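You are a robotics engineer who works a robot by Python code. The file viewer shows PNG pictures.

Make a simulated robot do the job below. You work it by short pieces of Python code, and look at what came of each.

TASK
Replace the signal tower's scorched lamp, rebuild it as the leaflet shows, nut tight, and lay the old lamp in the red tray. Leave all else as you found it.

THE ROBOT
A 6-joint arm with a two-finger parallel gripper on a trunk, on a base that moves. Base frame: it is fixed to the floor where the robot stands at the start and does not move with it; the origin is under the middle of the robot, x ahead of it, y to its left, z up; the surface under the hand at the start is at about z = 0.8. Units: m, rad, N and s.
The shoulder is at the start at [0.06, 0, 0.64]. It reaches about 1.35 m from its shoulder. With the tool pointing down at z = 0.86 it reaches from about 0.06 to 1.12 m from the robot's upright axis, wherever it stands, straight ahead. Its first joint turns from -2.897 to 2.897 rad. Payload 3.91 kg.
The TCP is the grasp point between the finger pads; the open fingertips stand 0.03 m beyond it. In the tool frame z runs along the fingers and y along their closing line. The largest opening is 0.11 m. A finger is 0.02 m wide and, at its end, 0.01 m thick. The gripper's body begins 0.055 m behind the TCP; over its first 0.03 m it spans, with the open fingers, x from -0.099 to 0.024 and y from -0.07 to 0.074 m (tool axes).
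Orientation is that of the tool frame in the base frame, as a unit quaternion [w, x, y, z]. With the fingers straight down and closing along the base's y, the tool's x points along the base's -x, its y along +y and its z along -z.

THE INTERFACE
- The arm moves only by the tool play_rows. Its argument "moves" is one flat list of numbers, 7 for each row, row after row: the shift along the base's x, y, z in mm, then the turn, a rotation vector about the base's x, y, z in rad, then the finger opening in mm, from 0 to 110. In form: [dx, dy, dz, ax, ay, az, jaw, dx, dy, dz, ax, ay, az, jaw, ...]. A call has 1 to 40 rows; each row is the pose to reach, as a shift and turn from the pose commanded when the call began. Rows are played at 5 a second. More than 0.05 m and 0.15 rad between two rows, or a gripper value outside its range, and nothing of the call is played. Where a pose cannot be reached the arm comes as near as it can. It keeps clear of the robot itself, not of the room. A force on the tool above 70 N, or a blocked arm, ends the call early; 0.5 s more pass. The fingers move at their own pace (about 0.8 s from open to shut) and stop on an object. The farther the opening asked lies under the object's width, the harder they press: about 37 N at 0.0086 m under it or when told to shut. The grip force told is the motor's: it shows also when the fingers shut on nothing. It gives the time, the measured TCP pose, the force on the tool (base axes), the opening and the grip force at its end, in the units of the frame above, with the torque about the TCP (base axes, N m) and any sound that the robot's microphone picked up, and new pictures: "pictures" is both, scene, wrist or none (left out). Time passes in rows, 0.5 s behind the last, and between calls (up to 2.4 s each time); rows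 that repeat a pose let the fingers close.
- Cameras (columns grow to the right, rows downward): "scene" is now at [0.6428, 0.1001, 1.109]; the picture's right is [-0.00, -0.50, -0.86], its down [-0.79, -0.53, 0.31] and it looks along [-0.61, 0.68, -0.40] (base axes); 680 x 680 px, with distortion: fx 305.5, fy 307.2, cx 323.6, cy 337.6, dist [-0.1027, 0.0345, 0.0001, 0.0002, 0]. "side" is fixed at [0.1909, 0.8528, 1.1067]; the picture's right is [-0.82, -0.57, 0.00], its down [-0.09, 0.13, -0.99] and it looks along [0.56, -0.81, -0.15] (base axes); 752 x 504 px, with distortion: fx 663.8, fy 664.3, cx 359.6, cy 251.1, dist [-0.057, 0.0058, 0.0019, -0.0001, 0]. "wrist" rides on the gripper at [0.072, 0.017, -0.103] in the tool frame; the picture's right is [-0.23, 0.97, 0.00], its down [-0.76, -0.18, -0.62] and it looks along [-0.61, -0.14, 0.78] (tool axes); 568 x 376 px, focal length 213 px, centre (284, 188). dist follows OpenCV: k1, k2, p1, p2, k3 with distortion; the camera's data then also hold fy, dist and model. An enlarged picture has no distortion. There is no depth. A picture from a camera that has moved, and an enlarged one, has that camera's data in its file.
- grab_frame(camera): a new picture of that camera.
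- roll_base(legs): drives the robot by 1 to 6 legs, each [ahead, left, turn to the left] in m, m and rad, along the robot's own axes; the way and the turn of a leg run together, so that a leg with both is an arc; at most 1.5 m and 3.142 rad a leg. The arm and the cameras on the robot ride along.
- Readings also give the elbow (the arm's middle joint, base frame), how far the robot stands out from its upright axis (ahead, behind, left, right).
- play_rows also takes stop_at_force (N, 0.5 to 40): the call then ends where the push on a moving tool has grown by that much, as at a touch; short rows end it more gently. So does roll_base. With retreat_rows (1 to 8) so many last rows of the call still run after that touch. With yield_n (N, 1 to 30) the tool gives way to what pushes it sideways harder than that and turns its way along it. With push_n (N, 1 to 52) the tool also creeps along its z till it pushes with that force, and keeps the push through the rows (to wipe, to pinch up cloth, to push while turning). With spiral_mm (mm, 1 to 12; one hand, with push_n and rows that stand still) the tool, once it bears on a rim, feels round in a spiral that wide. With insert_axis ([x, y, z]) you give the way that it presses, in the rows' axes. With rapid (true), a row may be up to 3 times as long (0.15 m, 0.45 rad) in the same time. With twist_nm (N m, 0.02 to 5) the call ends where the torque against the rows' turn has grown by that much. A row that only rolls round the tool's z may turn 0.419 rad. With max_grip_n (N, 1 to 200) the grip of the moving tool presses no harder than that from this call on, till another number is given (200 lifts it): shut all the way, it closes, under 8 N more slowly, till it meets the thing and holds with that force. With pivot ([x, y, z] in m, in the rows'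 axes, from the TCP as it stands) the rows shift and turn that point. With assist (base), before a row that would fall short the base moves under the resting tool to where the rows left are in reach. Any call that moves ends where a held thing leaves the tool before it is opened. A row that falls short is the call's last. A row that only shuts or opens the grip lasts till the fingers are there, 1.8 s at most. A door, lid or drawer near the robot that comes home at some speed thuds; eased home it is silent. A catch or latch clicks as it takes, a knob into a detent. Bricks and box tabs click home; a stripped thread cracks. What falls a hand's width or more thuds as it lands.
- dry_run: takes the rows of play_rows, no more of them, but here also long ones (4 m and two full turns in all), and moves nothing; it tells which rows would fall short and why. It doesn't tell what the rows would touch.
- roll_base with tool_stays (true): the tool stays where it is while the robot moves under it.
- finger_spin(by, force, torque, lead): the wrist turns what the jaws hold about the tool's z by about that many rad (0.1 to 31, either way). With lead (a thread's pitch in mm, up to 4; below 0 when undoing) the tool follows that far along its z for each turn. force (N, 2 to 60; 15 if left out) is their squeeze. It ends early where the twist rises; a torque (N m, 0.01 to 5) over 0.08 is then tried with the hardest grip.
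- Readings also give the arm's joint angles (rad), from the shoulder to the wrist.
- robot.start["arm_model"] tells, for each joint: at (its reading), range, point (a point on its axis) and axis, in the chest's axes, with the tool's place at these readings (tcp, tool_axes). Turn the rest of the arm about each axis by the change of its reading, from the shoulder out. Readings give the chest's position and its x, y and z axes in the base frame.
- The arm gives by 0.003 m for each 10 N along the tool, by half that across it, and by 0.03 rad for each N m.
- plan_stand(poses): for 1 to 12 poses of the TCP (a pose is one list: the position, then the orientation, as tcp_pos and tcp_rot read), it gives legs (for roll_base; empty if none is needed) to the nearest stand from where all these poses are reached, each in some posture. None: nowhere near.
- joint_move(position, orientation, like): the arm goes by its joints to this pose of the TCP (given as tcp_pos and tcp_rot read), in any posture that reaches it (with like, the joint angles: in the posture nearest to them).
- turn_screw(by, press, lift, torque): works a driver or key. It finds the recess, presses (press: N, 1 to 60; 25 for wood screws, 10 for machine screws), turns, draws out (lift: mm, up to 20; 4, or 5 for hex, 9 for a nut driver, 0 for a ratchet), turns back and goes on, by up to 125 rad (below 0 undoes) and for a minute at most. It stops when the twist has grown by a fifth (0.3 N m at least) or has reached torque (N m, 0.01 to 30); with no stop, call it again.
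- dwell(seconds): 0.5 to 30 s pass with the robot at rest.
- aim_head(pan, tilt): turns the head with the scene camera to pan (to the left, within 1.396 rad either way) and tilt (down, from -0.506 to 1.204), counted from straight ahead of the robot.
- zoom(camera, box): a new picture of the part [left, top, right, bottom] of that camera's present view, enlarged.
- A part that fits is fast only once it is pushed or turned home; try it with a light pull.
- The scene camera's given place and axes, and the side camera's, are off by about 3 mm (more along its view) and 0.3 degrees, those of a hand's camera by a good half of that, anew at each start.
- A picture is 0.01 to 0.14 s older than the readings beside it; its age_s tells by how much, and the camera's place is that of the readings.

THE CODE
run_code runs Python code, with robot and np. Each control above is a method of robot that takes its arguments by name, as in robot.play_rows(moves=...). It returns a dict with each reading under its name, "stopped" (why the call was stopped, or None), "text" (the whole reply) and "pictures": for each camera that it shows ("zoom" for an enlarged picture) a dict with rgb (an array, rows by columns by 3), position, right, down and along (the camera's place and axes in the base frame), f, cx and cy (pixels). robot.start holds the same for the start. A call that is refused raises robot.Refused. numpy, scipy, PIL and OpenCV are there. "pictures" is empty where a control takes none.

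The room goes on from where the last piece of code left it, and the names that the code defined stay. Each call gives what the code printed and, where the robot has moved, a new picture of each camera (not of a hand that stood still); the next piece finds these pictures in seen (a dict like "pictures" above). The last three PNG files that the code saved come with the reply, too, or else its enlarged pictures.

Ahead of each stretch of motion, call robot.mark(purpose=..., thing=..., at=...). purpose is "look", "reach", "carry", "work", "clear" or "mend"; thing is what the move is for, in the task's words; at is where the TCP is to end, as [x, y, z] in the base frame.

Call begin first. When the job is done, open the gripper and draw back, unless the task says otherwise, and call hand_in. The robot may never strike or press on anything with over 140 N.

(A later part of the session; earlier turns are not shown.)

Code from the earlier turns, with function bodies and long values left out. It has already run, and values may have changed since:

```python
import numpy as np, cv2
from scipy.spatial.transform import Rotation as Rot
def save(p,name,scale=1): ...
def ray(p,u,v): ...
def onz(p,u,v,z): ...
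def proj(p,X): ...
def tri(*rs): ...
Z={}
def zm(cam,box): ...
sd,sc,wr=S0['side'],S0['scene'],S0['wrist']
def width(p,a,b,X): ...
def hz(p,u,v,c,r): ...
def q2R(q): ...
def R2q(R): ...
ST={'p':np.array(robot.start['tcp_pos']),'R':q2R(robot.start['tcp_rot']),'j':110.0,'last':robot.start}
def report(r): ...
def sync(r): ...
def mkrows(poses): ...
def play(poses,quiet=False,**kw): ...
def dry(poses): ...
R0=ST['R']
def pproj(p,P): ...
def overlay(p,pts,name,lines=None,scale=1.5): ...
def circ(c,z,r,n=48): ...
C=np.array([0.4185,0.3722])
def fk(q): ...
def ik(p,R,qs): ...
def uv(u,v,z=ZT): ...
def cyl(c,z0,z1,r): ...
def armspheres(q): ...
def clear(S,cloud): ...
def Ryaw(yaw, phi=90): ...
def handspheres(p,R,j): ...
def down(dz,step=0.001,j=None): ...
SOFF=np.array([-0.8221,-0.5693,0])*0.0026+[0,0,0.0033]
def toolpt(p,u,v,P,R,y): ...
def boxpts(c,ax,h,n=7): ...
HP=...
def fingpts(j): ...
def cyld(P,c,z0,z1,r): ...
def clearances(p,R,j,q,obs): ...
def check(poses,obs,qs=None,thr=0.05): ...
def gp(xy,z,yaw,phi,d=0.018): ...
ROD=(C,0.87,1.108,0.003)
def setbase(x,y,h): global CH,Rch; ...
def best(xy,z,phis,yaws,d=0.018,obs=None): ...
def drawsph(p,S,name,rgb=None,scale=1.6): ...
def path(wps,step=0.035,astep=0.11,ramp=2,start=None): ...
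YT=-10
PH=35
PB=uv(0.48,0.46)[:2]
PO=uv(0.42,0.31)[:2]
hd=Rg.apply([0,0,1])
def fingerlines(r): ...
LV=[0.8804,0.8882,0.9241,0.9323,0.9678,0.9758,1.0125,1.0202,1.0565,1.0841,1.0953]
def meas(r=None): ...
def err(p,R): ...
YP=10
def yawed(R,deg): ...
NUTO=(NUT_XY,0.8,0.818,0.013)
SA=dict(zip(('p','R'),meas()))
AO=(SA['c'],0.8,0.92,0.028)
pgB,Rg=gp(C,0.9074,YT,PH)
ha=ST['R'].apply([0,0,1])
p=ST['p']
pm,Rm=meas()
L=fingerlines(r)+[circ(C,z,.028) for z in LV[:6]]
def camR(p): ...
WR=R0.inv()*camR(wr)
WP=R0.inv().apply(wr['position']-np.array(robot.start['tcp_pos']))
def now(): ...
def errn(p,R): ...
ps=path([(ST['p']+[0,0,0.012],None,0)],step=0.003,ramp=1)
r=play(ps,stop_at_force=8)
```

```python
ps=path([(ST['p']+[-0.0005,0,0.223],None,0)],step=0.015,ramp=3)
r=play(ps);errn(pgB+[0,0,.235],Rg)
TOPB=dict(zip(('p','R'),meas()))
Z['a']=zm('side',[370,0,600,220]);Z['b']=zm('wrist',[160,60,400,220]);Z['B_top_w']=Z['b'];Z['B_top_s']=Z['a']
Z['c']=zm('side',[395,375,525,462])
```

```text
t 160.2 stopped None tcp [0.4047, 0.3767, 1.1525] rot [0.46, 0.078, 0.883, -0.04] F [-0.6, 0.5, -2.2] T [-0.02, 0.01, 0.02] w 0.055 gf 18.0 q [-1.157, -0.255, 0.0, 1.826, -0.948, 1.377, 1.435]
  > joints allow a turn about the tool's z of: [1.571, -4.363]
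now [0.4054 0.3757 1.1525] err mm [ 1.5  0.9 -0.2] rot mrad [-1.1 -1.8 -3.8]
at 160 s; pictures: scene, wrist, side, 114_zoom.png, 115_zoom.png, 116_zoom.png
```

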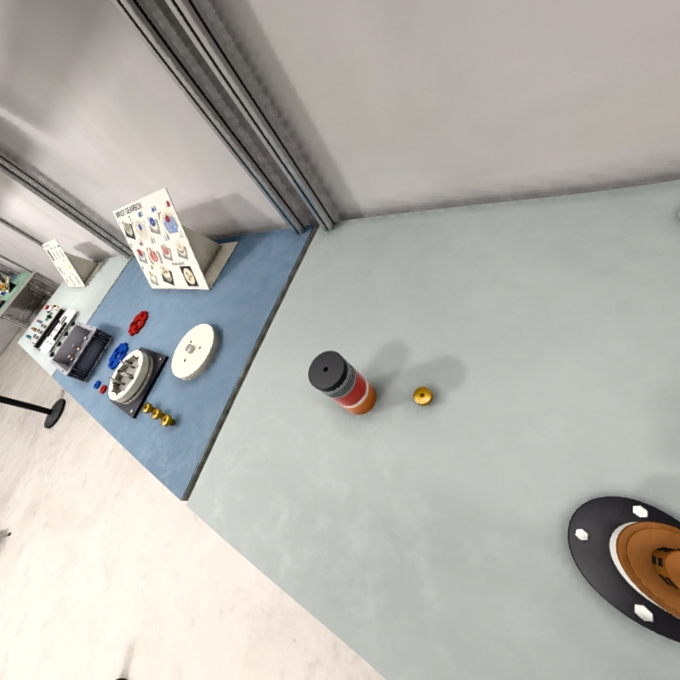

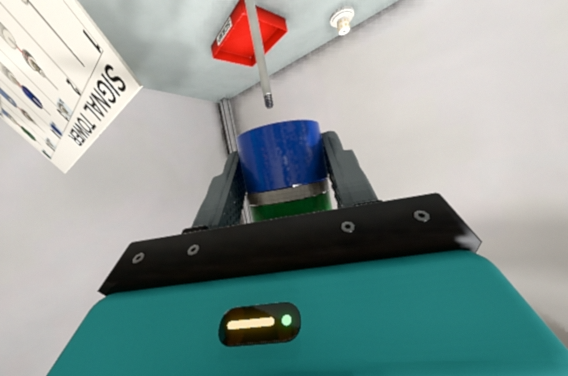

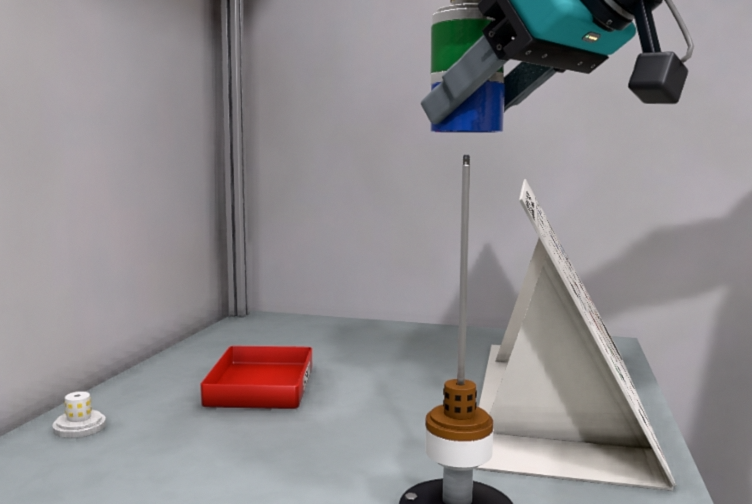

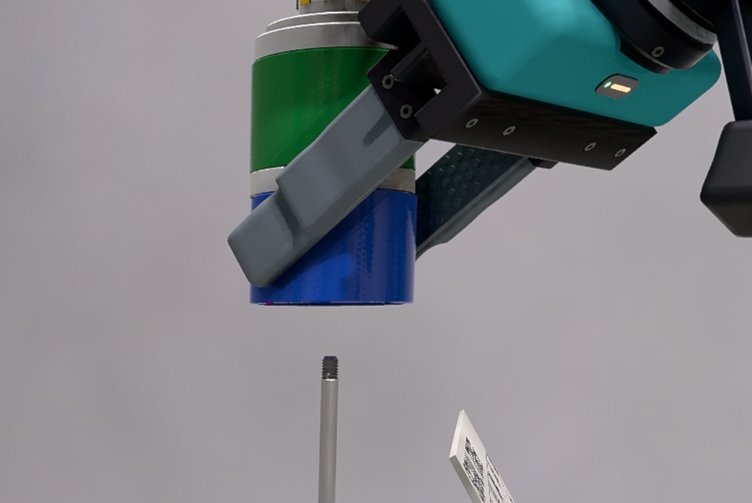

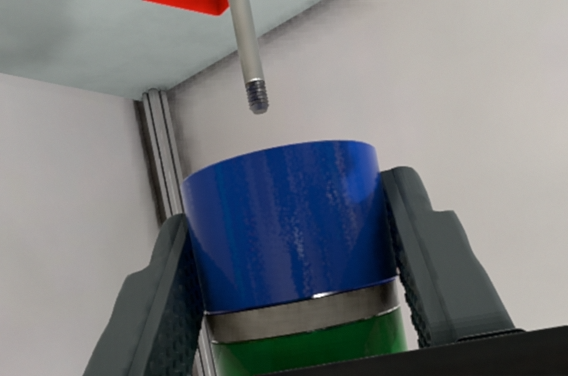

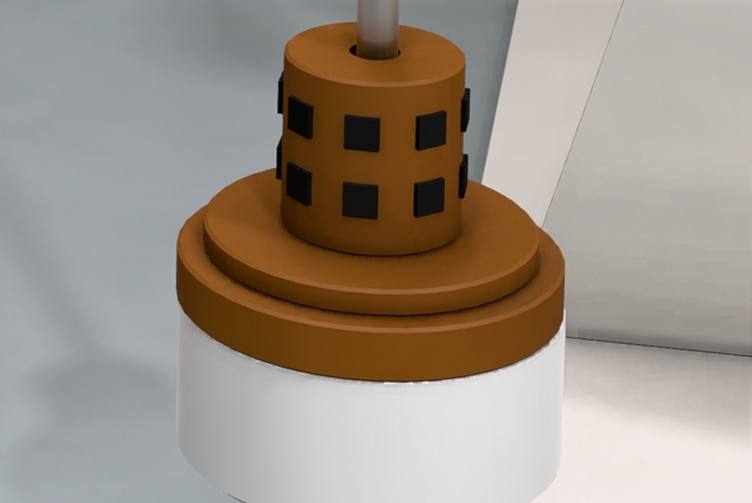

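```python
RB=yawed(ST['R'],YP-YT)
pb=gp(PB,0.8202,YP,PH)[0];print(pb)
p=ST['p']
ps=path([(p+[-0.03,0.06,-0.002],yawed(ST['R'],5),0),([pb[0]+0.012,pb[1]-0.03,1.02],yawed(ST['R'],16),0),([pb[0],pb[1],0.89],RB,0),(pb+[0,0,0.006],RB,0)],step=0.024,ramp=5)
check(ps,{'rod':ROD,'low':(C,0.8,0.92,.028),'nut':NUTO,'A':AO});dry(ps)
r=play(ps);err(ST['p'],ST['R'])
r=play(down(0.012),stop_at_force=3)
Z['b']=zm('wrist',[160,60,400,220])
```

```text
[0.28679385 0.59006894 0.83052438]
rows 25 ikerr 0.0000 {'hand-table': (0.019, 24), 'fing-table': (0.011, 24), 'fing-rod': (0.019, 0)} qend [-1.46  0.07  0.    2.11 -1.16  1.03  1.97] min|q5| 1.03 max dq 0.04
every row is in reach
t 165.7 stopped None tcp [0.2885, 0.59, 0.8369] rot [0.46, -0.075, 0.884, 0.04] F [-0.6, -1.0, -0.5] T [0.0, 0.02, -0.04] w 0.055 gf 17.7 q [-1.461, 0.068, 0.0, 2.105, -1.161, 1.031, 1.974]
  > joints allow a turn about the tool's z of: [1.047, -4.887]
err mm [ 1.7 -0.1  0.4] rot mrad [ 1.7  0.5 -4.4]
t 168.2 stopped stopped in row 10: the force on the tool changed by as much as was asked; the commanded pose now lies on the row's line, as far along as the tool got tcp [0.288, 0.5927, 0.8299] rot [0.46, -0.075, 0.884, 0.04] F [-0.7, 0.1, -1.8] T [0.0, 0.01, -0.02] w 0.055 gf 17.8 q [-1.461, 0.075, 0.0, 2.112, -1.168, 1.026, 1.986]
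  > joints allow a turn about the tool's z of: [0.873, -4.887]
  > stopped in row 10: the force on the tool changed by as much as was asked; the commanded pose now lies on the row's line, as far along as the tool got
at 168 s; pictures: scene, wrist, side, 121_zoom.png
```

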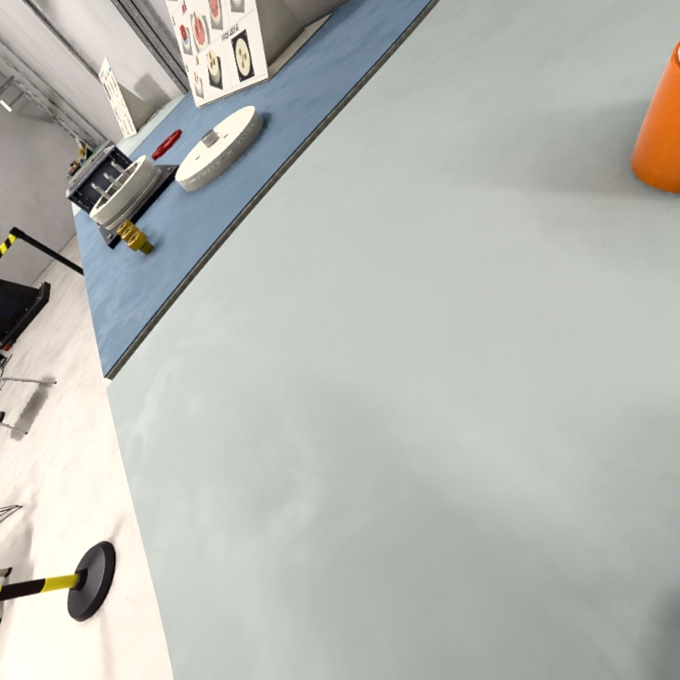

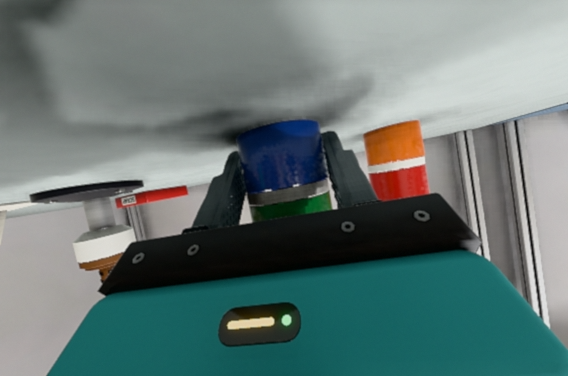

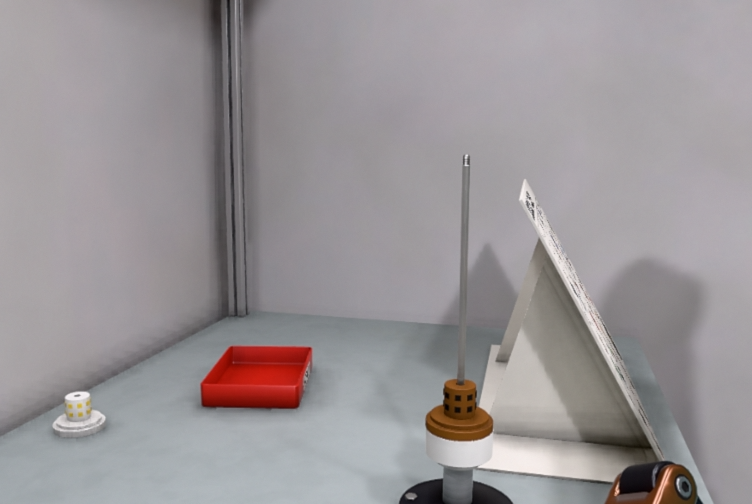

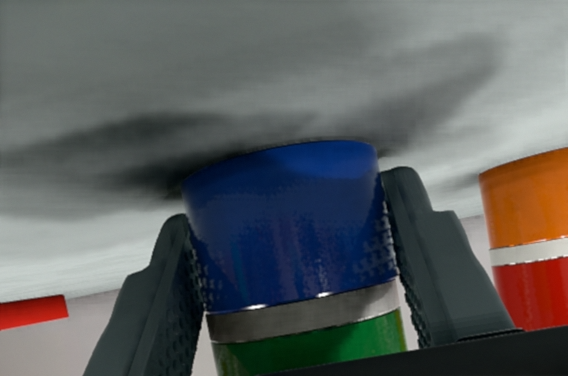

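```python
SB=dict(zip(('p','R'),meas()));pn,Rn=now();SB['p']=(SB['p']+pn)/2;SB['c']=(SB['p']+SB['R'].apply([0,0,0.016]))[:2];print(SB['c'])
robot.mark(purpose='clear',thing='lower stack',at=(ST['p']-ST['R'].apply([0,0,0.08])).tolist())
r=play([(ST['p'],ST['R'],82)],quiet=True)
Z['B_rel']=zm('wrist',[160,60,400,220])
BO=(SB['c'],0.8,0.916,0.028)
PL=45
pgO,RgO=gp(C,0.8804+0.029,YT,PL,0.02);hO=RgO.apply([0,0,1])
ha=ST['R'].apply([0,0,1]);p=ST['p']
ps=path([(p-ha*0.06,None,88),(p-ha*0.095+[0,-0.035,0.005],None,88),(pgO-hO*0.10+[-0.03,0.04,-0.02],Ryaw(YT+5,PL-3),65),(pgO-hO*0.065,RgO,55),(pgO-hO*0.03,RgO,52)],step=0.032)
OB={'rod':ROD,'low':(C,0.8,0.892,.028),'nut':NUTO,'A':AO,'B':BO}
check(ps,OB)
robot.mark(purpose='reach',thing='scorched lamp',at=pgO.tolist())
r=play(ps);err(ST['p'],ST['R']);errn(ST['p'],ST['R'])
Z['a']=zm('side',[380,140,700,500])
pm,Rm=meas()
overlay(Z['a'],pm+Rm.apply(HP[:500])-SOFF,'oa.png',[l-SOFF for l in fingerlines(r)])
```

```text
[0.30172309 0.59476657]
rows 15 ikerr 0.0000 {'hand-table': (0.019, 0), 'fing-table': (0.01, 0), 'hand-rod': (0.028, 14), 'fing-rod': (0.024, 14), 'fing-low': (0.025, 14), 'hand-B': (0.021, 0), 'fing-B': (0.012, 0)} qend [-1.15 -0.23  0.    2.14 -0.84  1.16  1.65] min|q5| 1.04 max dq 0.07
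t 172.2 stopped None tcp [0.3839, 0.3764, 0.9458] rot [0.38, 0.079, 0.921, -0.033] F [-0.3, -0.1, -0.5] T [-0.02, -0.01, 0.01] w 0.0515 gf 0.1 q [-1.148, -0.236, 0.0, 2.14, -0.841, 1.162, 1.642]
  > joints allow a turn about the tool's z of: [1.222, -4.538]
err mm [ 0.2 -1.9  1. ] rot mrad [-0.3  2.8  3.1]
now [0.3829 0.376  0.9447] err mm [-0.8 -2.3 -0.1] rot mrad [1.1 0.9 1.7]
at 172 s; pictures: scene, wrist, side, oa.png
```

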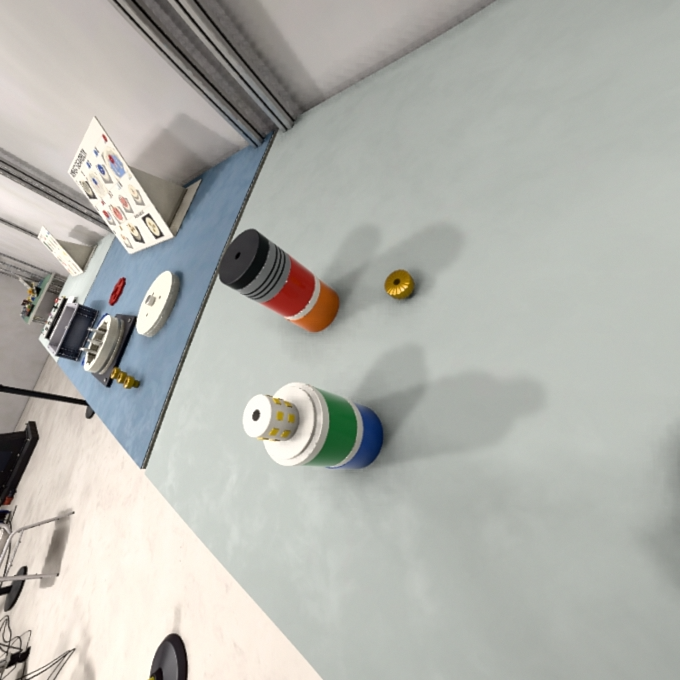

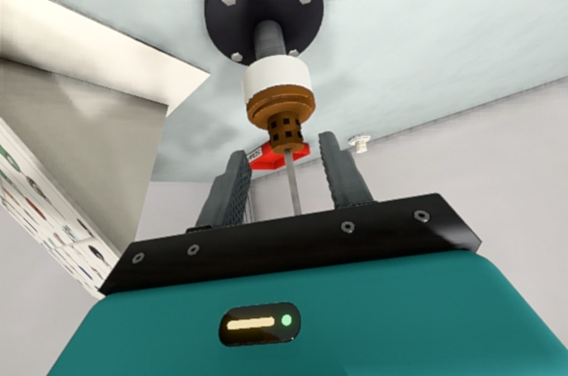

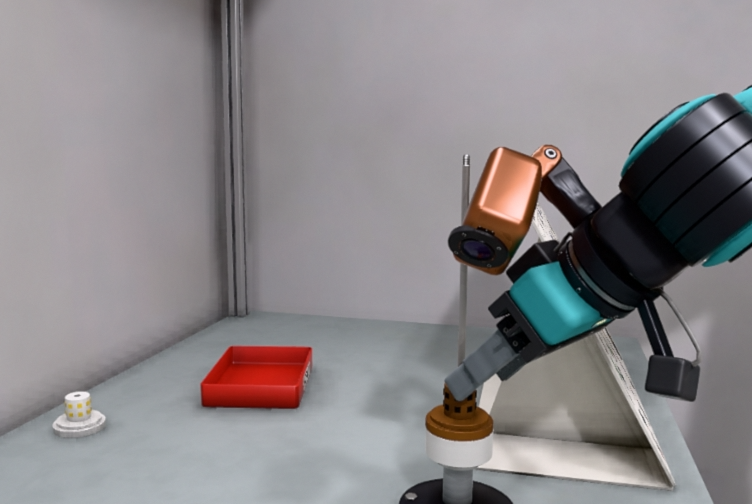

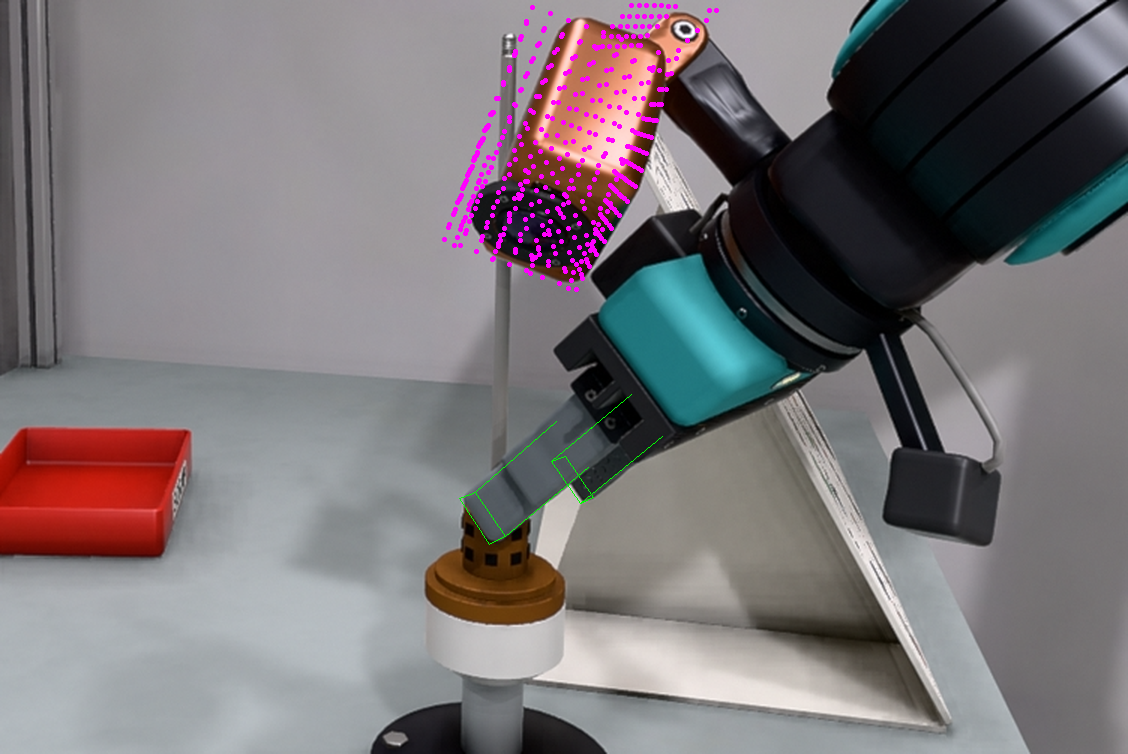

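```python
ST['p']=np.array([0.3834,0.3762,0.9452])
tgt=pgO+[-0.0008,-0.001,0]
r=play(path([(tgt,RgO,42)],step=0.005,ramp=1),stop_at_force=4);err(pgO,RgO);errn(pgO,RgO)
Z['a']=zm('side',[380,140,700,500]);Z['b']=zm('wrist',[220,90,360,183])
L=fingerlines(r)+[circ(C,z,rr) for z,rr in ((.8804,.028),(.8884,.028),(.8924,.0244),(.9164,.013))]+[np.array([[*C,.9164],[*C,1.0]])]
overlay(Z['a'],[],'oa.png',[l-SOFF for l in L]);overlay(Z['b'],[],'ob.png',L,2)
```

```text
t 174.1 stopped None tcp [0.4051, 0.3744, 0.9229] rot [0.382, 0.079, 0.92, -0.031] F [-0.5, -0.4, 0.2] T [-0.02, 0.0, 0.01] w 0.0428 gf 0.2 q [-1.105, -0.213, 0.0, 2.164, -0.862, 1.098, 1.655]
  > joints allow a turn about the tool's z of: [1.222, -4.538]
err mm [ 0.5 -0.3 -0.6] rot mrad [ 3.  -2.   4.6]
now [0.4052 0.3736 0.9245] err mm [ 0.7 -1.1  0.9] rot mrad [ 2.5 -3.6  2.1]
at 174 s; pictures: scene, wrist, side, oa.png, ob.png
```

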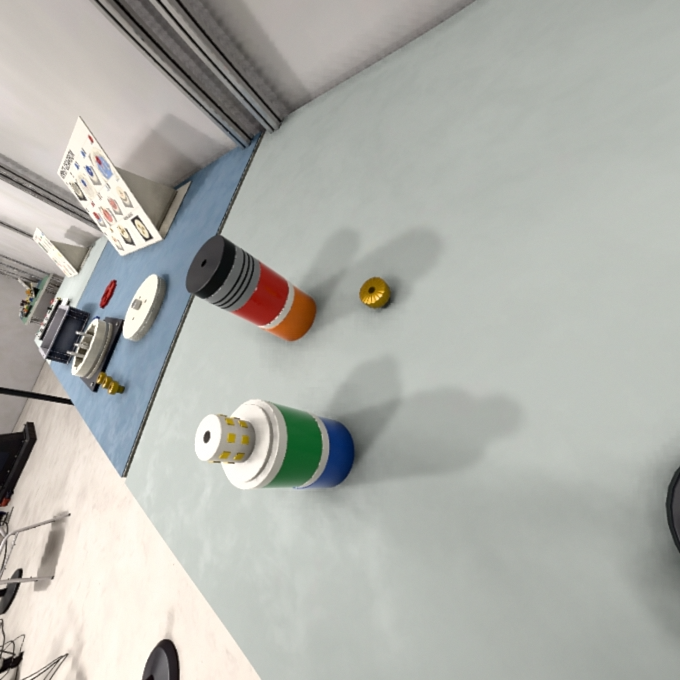

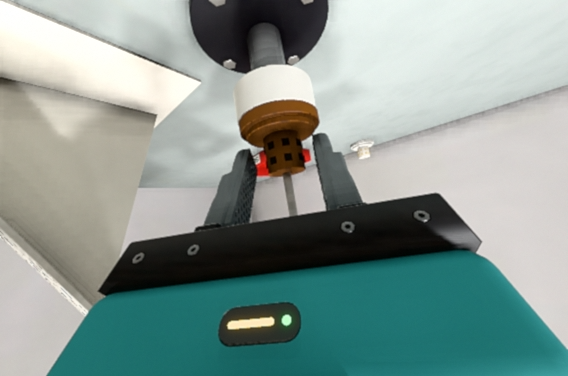

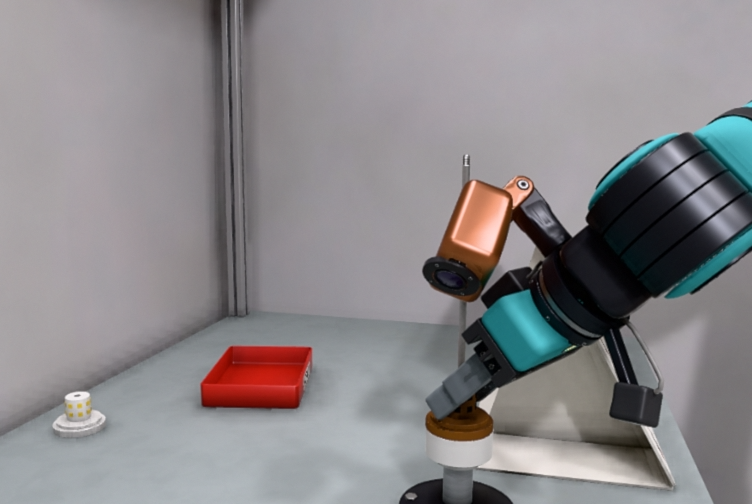

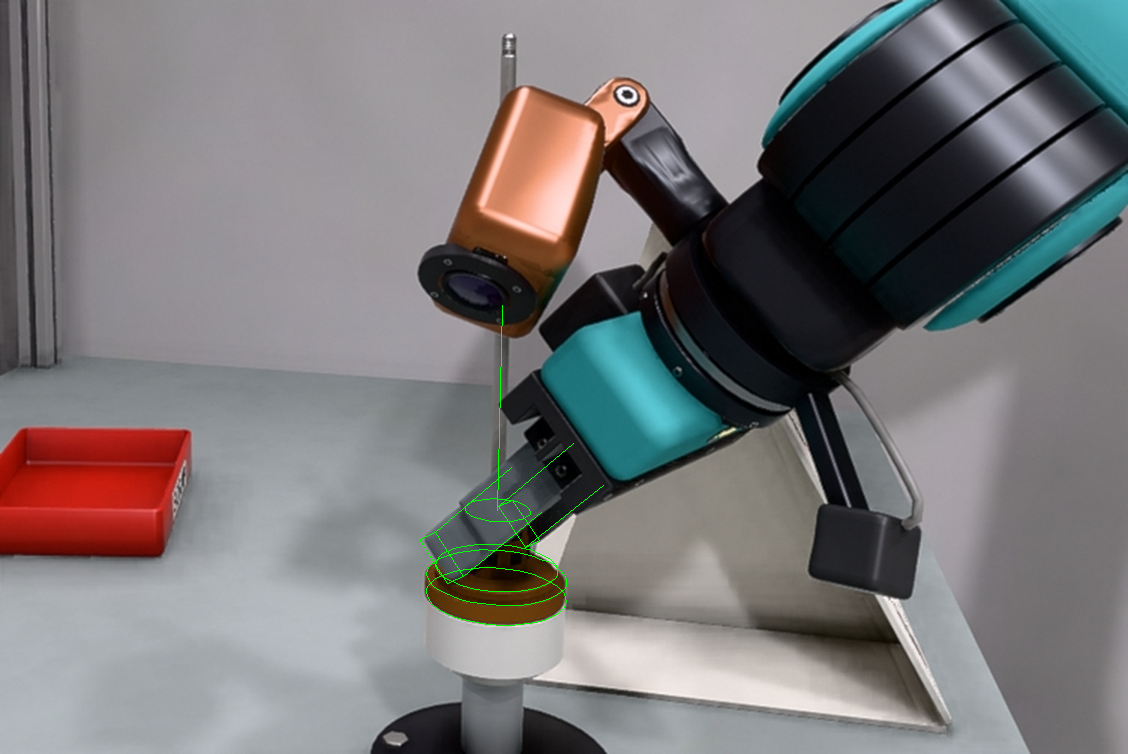

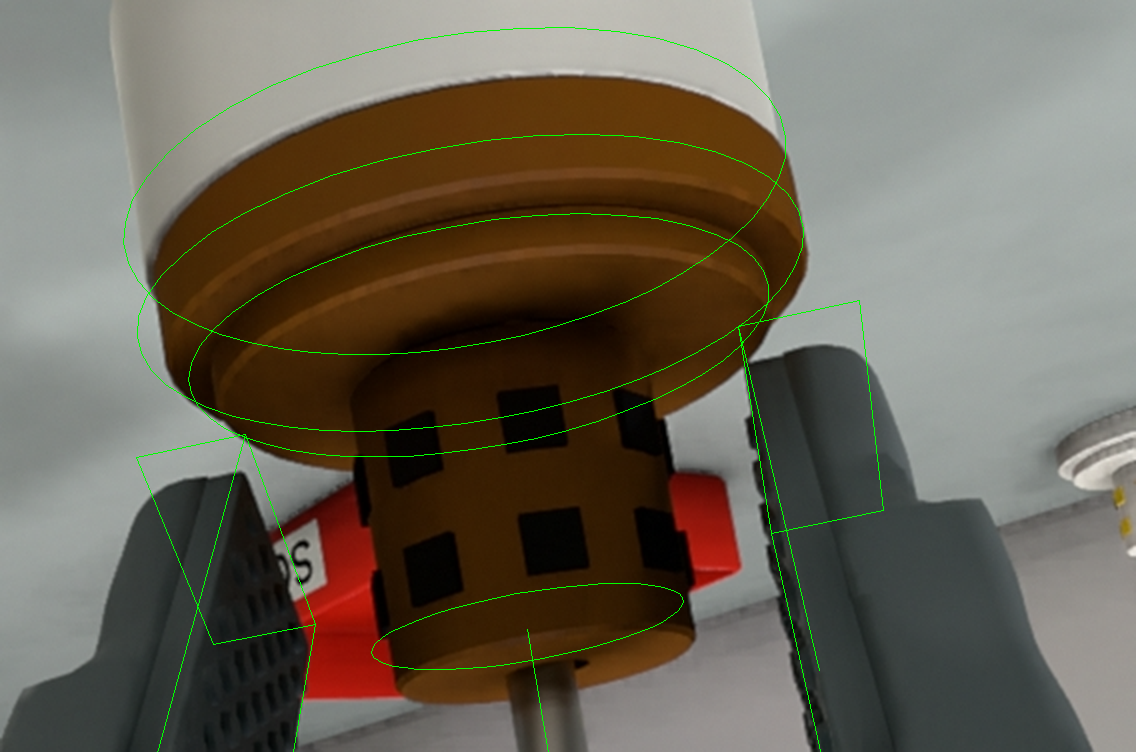

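```python
poO=gp(PO,0.829,YP,PL,0.02)[0]
robot.mark(purpose='carry',thing='scorched lamp',at=poO.tolist())
r=play([(ST['p'],ST['R'],0)],max_grip_n=25);errn(pgO,RgO)
Z['O_low_w']=zm('wrist',[220,90,360,183])
r=play(path([(ST['p']+[0,0,0.015],None,0)],step=0.004,ramp=1),stop_at_force=8)
if not r['stopped']:
    r=play(path([(ST['p']+[0,0,0.218],None,0)],step=0.015,ramp=3));errn(pgO+[0,0,.233],RgO)
TOPO=dict(zip(('p','R'),meas()))
Z['O_top_s']=zm('side',[405,100,530,184]);Z['O_top_w']=zm('wrist',[220,90,360,183])
```

```text
t 175.0 stopped None tcp [0.4055, 0.3746, 0.9233] rot [0.38, 0.08, 0.921, -0.033] F [-0.7, -0.4, -1.2] T [0.0, 0.06, 0.01] w 0.0239 gf 17.3 q [-1.103, -0.213, 0.0, 2.162, -0.859, 1.1, 1.649]
  > mean force: [0.18, -0.01, -0.12]
  > joints allow a turn about the tool's z of: [1.222, -4.538]
now [0.4056 0.3734 0.9225] err mm [ 1.1 -1.3 -1.1] rot mrad [0.8 1.1 2.3]
t 176.4 stopped None tcp [0.4049, 0.3748, 0.9393] rot [0.38, 0.079, 0.921, -0.033] F [-0.8, 0.5, -0.2] T [0.0, 0.0, 0.03] w 0.0237 gf 21.6 q [-1.103, -0.22, 0.0, 2.14, -0.846, 1.121, 1.623]
  > joints allow a turn about the tool's z of: [1.396, -4.538]
t 180.3 stopped None tcp [0.4045, 0.3743, 1.1567] rot [0.383, 0.079, 0.92, -0.032] F [0.4, -0.7, -0.6] T [-0.04, 0.02, -0.02] w 0.0237 gf 21.5 q [-1.107, -0.244, 0.0, 1.761, -0.761, 1.401, 1.325]
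  > joints allow a turn about the tool's z of: [1.571, -4.189]
now [0.406  0.3745 1.1558] err mm [ 1.5 -0.2 -0.7] rot mrad [ 1.6 -3.9  1.9]
at 180 s; pictures: scene, wrist, side, 137_zoom.png, 141_zoom.png, 142_zoom.png
```

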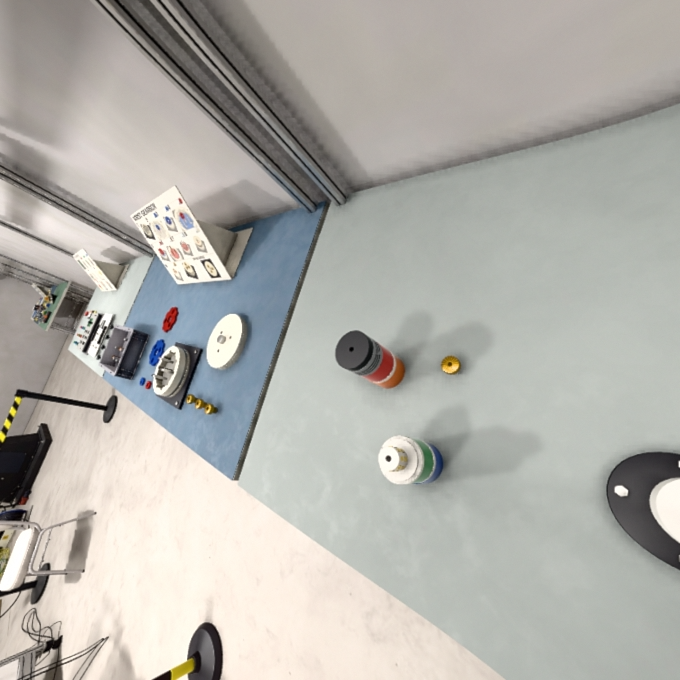

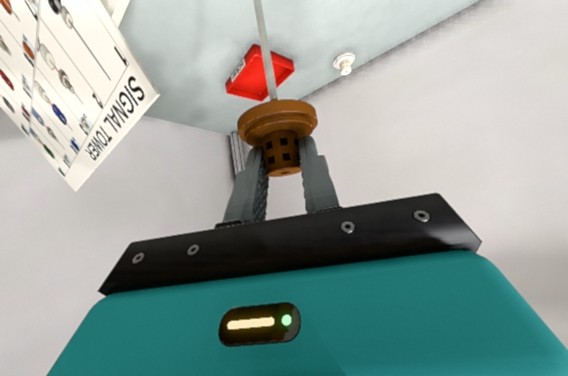

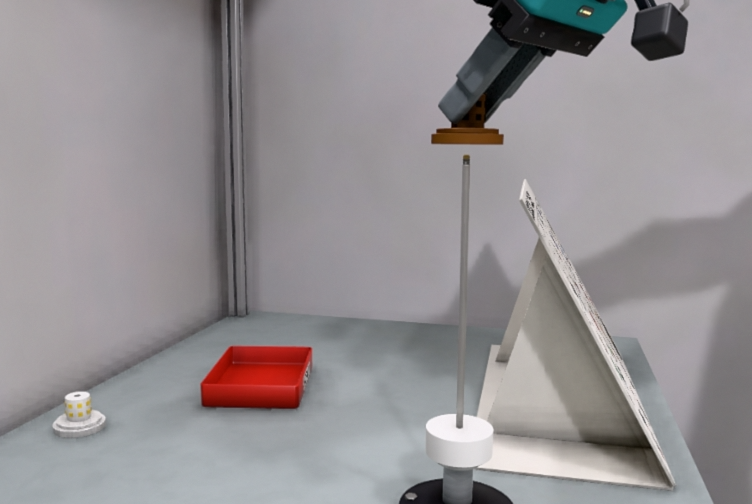

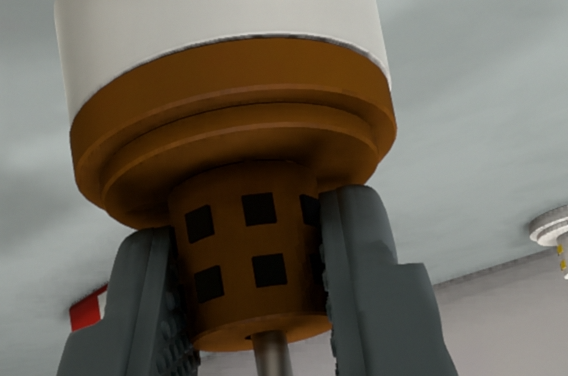

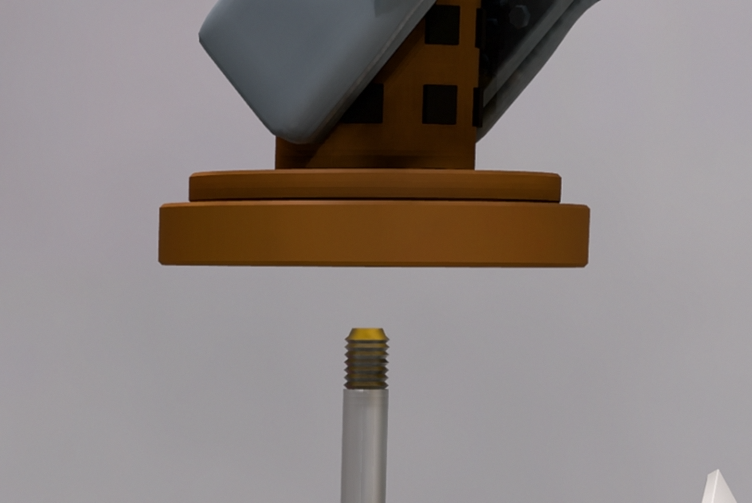

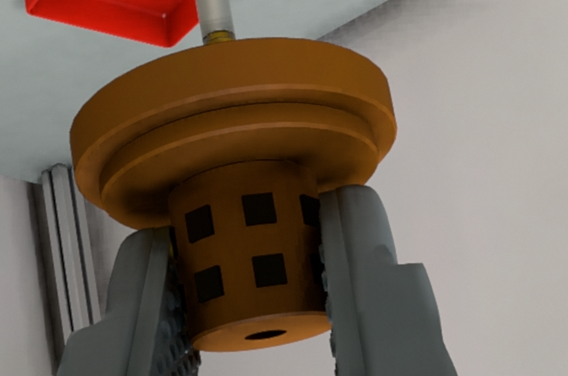

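```python
Z['spw']=zm('wrist',[300,30,395,93])
RO=yawed(ST['R'],YP-YT);p=ST['p']
ps=path([(p+[-0.045,0.025,-0.002],yawed(ST['R'],4),0),([poO[0]+0.012,poO[1]-0.006,1.03],yawed(ST['R'],14),0),([poO[0],poO[1],0.90],RO,0),(poO+[0,0,0.006],RO,0)],step=0.034,ramp=3)
OB={'rod':ROD,'low':(C,0.8,0.881,.028),'foot':(C,0.8,0.812,.052),'nut':NUTO,'A':AO,'B':BO}
check(ps,OB)
r=play(ps);err(ST['p'],ST['R'])
r=play(down(0.012),stop_at_force=3)
Z['b']=zm('wrist',[220,90,360,183])
```

```text
rows 15 ikerr 0.0000 {'fing-table': (0.021, 14), 'fing-rod': (0.021, 0)} qend [-1.38 -0.22  0.    2.32 -0.94  0.96  1.74] min|q5| 0.96 max dq 0.06
t 183.9 stopped None tcp [0.2808, 0.4286, 0.8491] rot [0.382, -0.081, 0.92, 0.034] F [0.6, 0.8, -0.4] T [-0.02, 0.02, -0.01] w 0.0237 gf 22.0 q [-1.382, -0.223, 0.0, 2.318, -0.942, 0.96, 1.74]
  > joints allow a turn about the tool's z of: [1.222, -4.712]
err mm [ 0.6 -0.2 -0. ] rot mrad [ 1.  -1.6  1.4]
t 186.0 stopped stopped in row 8: the force on the tool changed by as much as was asked; the commanded pose now lies on the row's line, as far along as the tool got tcp [0.2807, 0.4295, 0.8432] rot [0.382, -0.08, 0.92, 0.034] F [-0.8, 0.3, 1.2] T [-0.03, -0.02, 0.01] w 0.0237 gf 21.3 q [-1.382, -0.22, 0.0, 2.327, -0.948, 0.953, 1.752]
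  > joints allow a turn about the tool's z of: [1.222, -4.712]
  > stopped in row 8: the force on the tool changed by as much as was asked; the commanded pose now lies on the row's line, as far along as the tool got
at 186 s; pictures: scene, wrist, side, 144_zoom.png, 147_zoom.png
```

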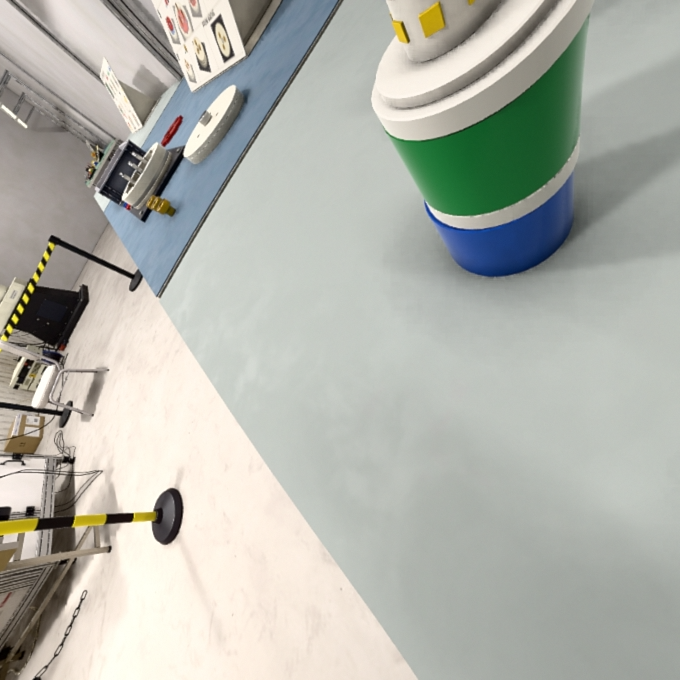

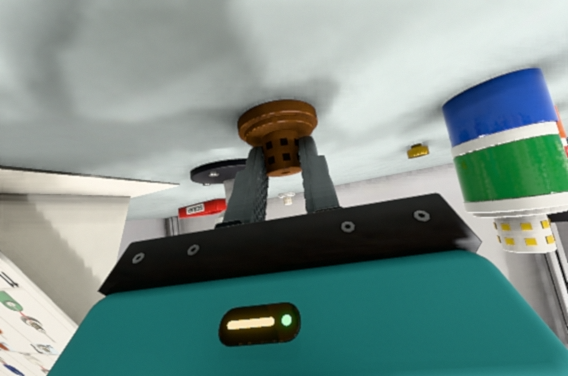

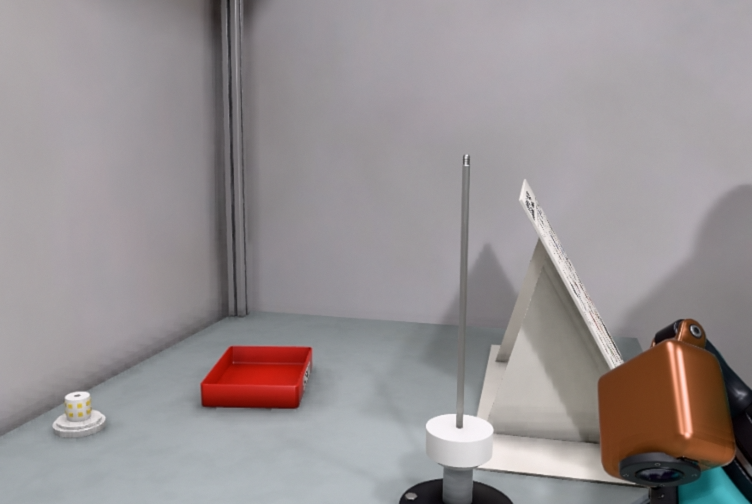

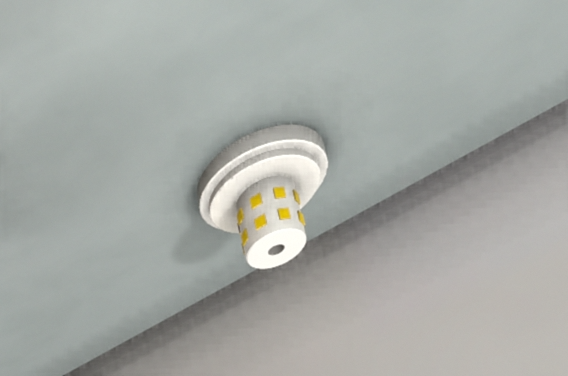

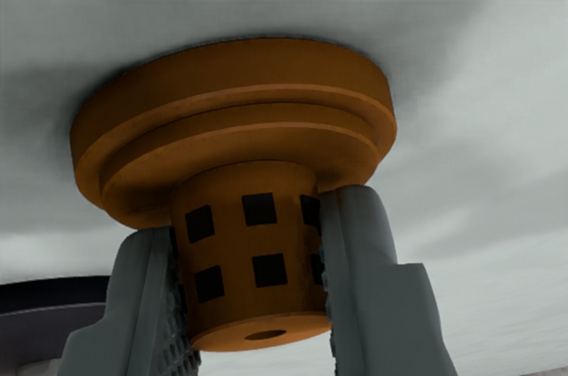

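```python
SO=dict(zip(('p','R'),meas()));SO['c']=(SO['p']+SO['R'].apply([0,0,0.019]))[:2];print(SO['c'])
OO=(SO['c'],0.8,0.812,0.028);OO2=(SO['c'],0.8,0.836,0.014)
print(onz(Z['spw'],276,250,0.836),onz(Z['sp2'],533,432,0.836),onz(sd,78,395,0.8327)+SOFF)
print(tri(ray(Z['spw'],276,250),(ray(sd,78,395)[0]+SOFF,ray(sd,78,395)[1])))
SP=np.array([0.850,0.452])
YS=33
pgS,RgS=gp(SP,0.829,YS,PL,0.02);hS=RgS.apply([0,0,1])
p=ST['p'];ho=ST['R'].apply([0,0,1])
st=(p,ST['R'],48)
ps=path([(p+[-0.005,0,0.045],None,52),([0.31,0.45,1.04],Ryaw(10,47),52),([0.42,0.48,1.17],Ryaw(15,50),52),([0.62,0.47,1.16],Ryaw(25,50),52),([0.78,0.43,1.02],Ryaw(31,47),52),(pgS+[0,0,0.05]-hS*0.01,RgS,52)],step=0.042,start=st)
OB={'rod':ROD,'low':(C,0.8,0.881,.028),'nut':NUTO,'A':AO,'B':BO,'O':OO,'O2':OO2}
q=check(ps,OB);dry(ps);check([(pgS,RgS,45)],OB,q)
```

```text
[0.29395295 0.4318502 ]
[0.84958919 0.45267456 0.836     ] [0.84722119 0.45051448 0.836     ] [0.8544033  0.44995807 0.836     ]
(array([0.84891854, 0.452806  , 0.83737333]), [np.float64(0.0008514875242484341), np.float64(0.000851487524248447)])
rows 25 ikerr 0.0000 {'arm-leaf': (0.033, 24), 'fing-table': (0.028, 0), 'wall': (0.046, 24), 'fing-O': (0.016, 0), 'fing-O2': (0.01, 0)} qend [-0.51  0.29  0.    1.64  0.12  0.43 -0.16] min|q5| 0.43 max dq 0.11
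every row is in reach
rows 1 ikerr 0.0000 {'arm-leaf': (0.013, 0), 'fing-table': (0.015, 0), 'wall': (0.04, 0)} qend [-0.51  0.34  0.    1.69  0.15  0.34 -0.19] min|q5| 0.34 max dq 0.00
at 186 s; pictures: scene, wrist, side
```

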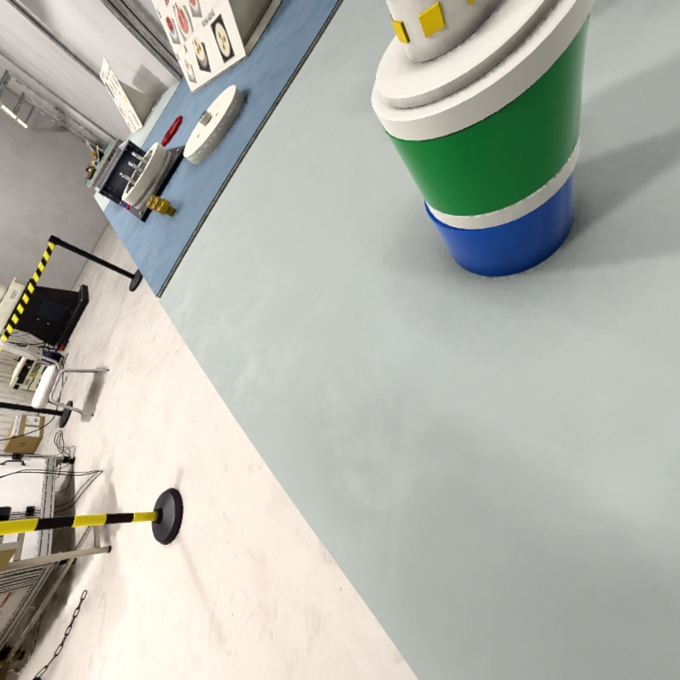

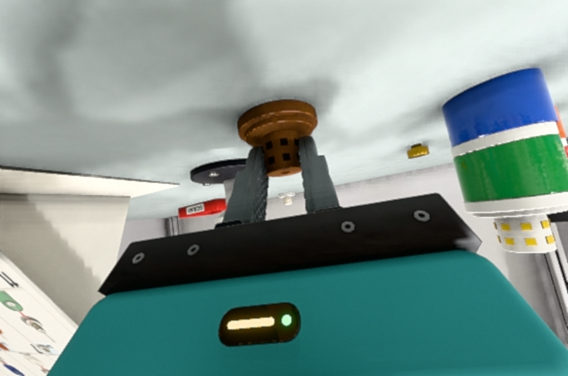

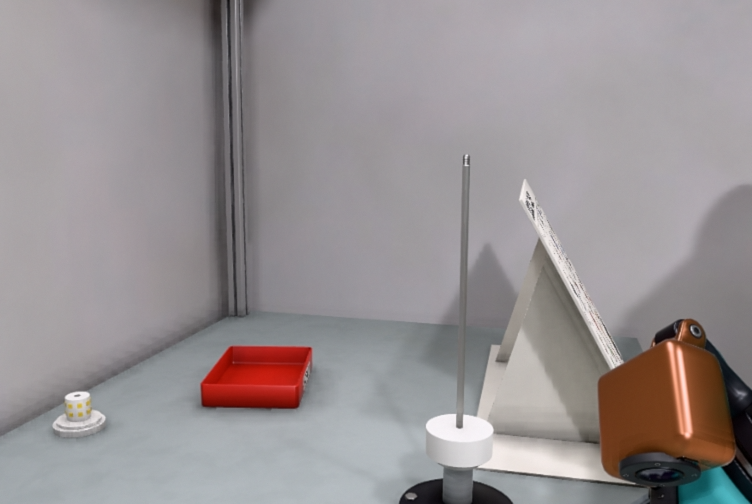

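```python
robot.mark(purpose='clear',thing='scorched lamp',at=(p+[-0.005,0,0.045]).tolist())
r=play([(ST['p'],ST['R'],48)],quiet=True)
robot.mark(purpose='reach',thing='new lamp',at=pgS.tolist())
r=play(ps);err(ST['p'],ST['R']);errn(ST['p'],ST['R'])
Z['a']=zm('side',[440,100,620,220]);Z['b']=zm('wrist',[210,50,360,150]);Z['c']=zm('side',[10,330,170,450])
q=np.array(r['joint angles']);print(fk(q)[0],clearances(*meas(),52,q,{})['arm-leaf'])
drawsph(Z['a'],armspheres(q),'m1.png',scale=1.2)
L=fingerlines(r)+[circ(SP,z,rr) for z,rr in ((.8,.028),(.808,.028),(.812,.0244),(.836,.013))]
overlay(Z['c'],[],'oa.png',[l-SOFF for l in L]);overlay(Z['b'],[],'ob.png',L,2)
```

```text
t 192.1 stopped None tcp [0.8317, 0.4401, 0.9006] rot [0.364, -0.264, 0.887, 0.108] F [0.7, 0.4, 0.1] T [-0.03, -0.02, 0.01] w 0.0516 gf 0.1 q [-0.508, 0.284, 0.0, 1.639, 0.11, 0.436, -0.148]
  > joints allow a turn about the tool's z of: [3.142, -2.793]
err mm [-0.5 -0.3  0.4] rot mrad [-4.2  5.3  2.4]
now [0.8332 0.4407 0.8994] err mm [ 1.   0.3 -0.8] rot mrad [-3.3  2.3 -1.1]
[0.82727604 0.43966135 0.90631672] 0.034264451909620644
at 192 s; pictures: scene, wrist, side, m1.png, oa.png, ob.png
```

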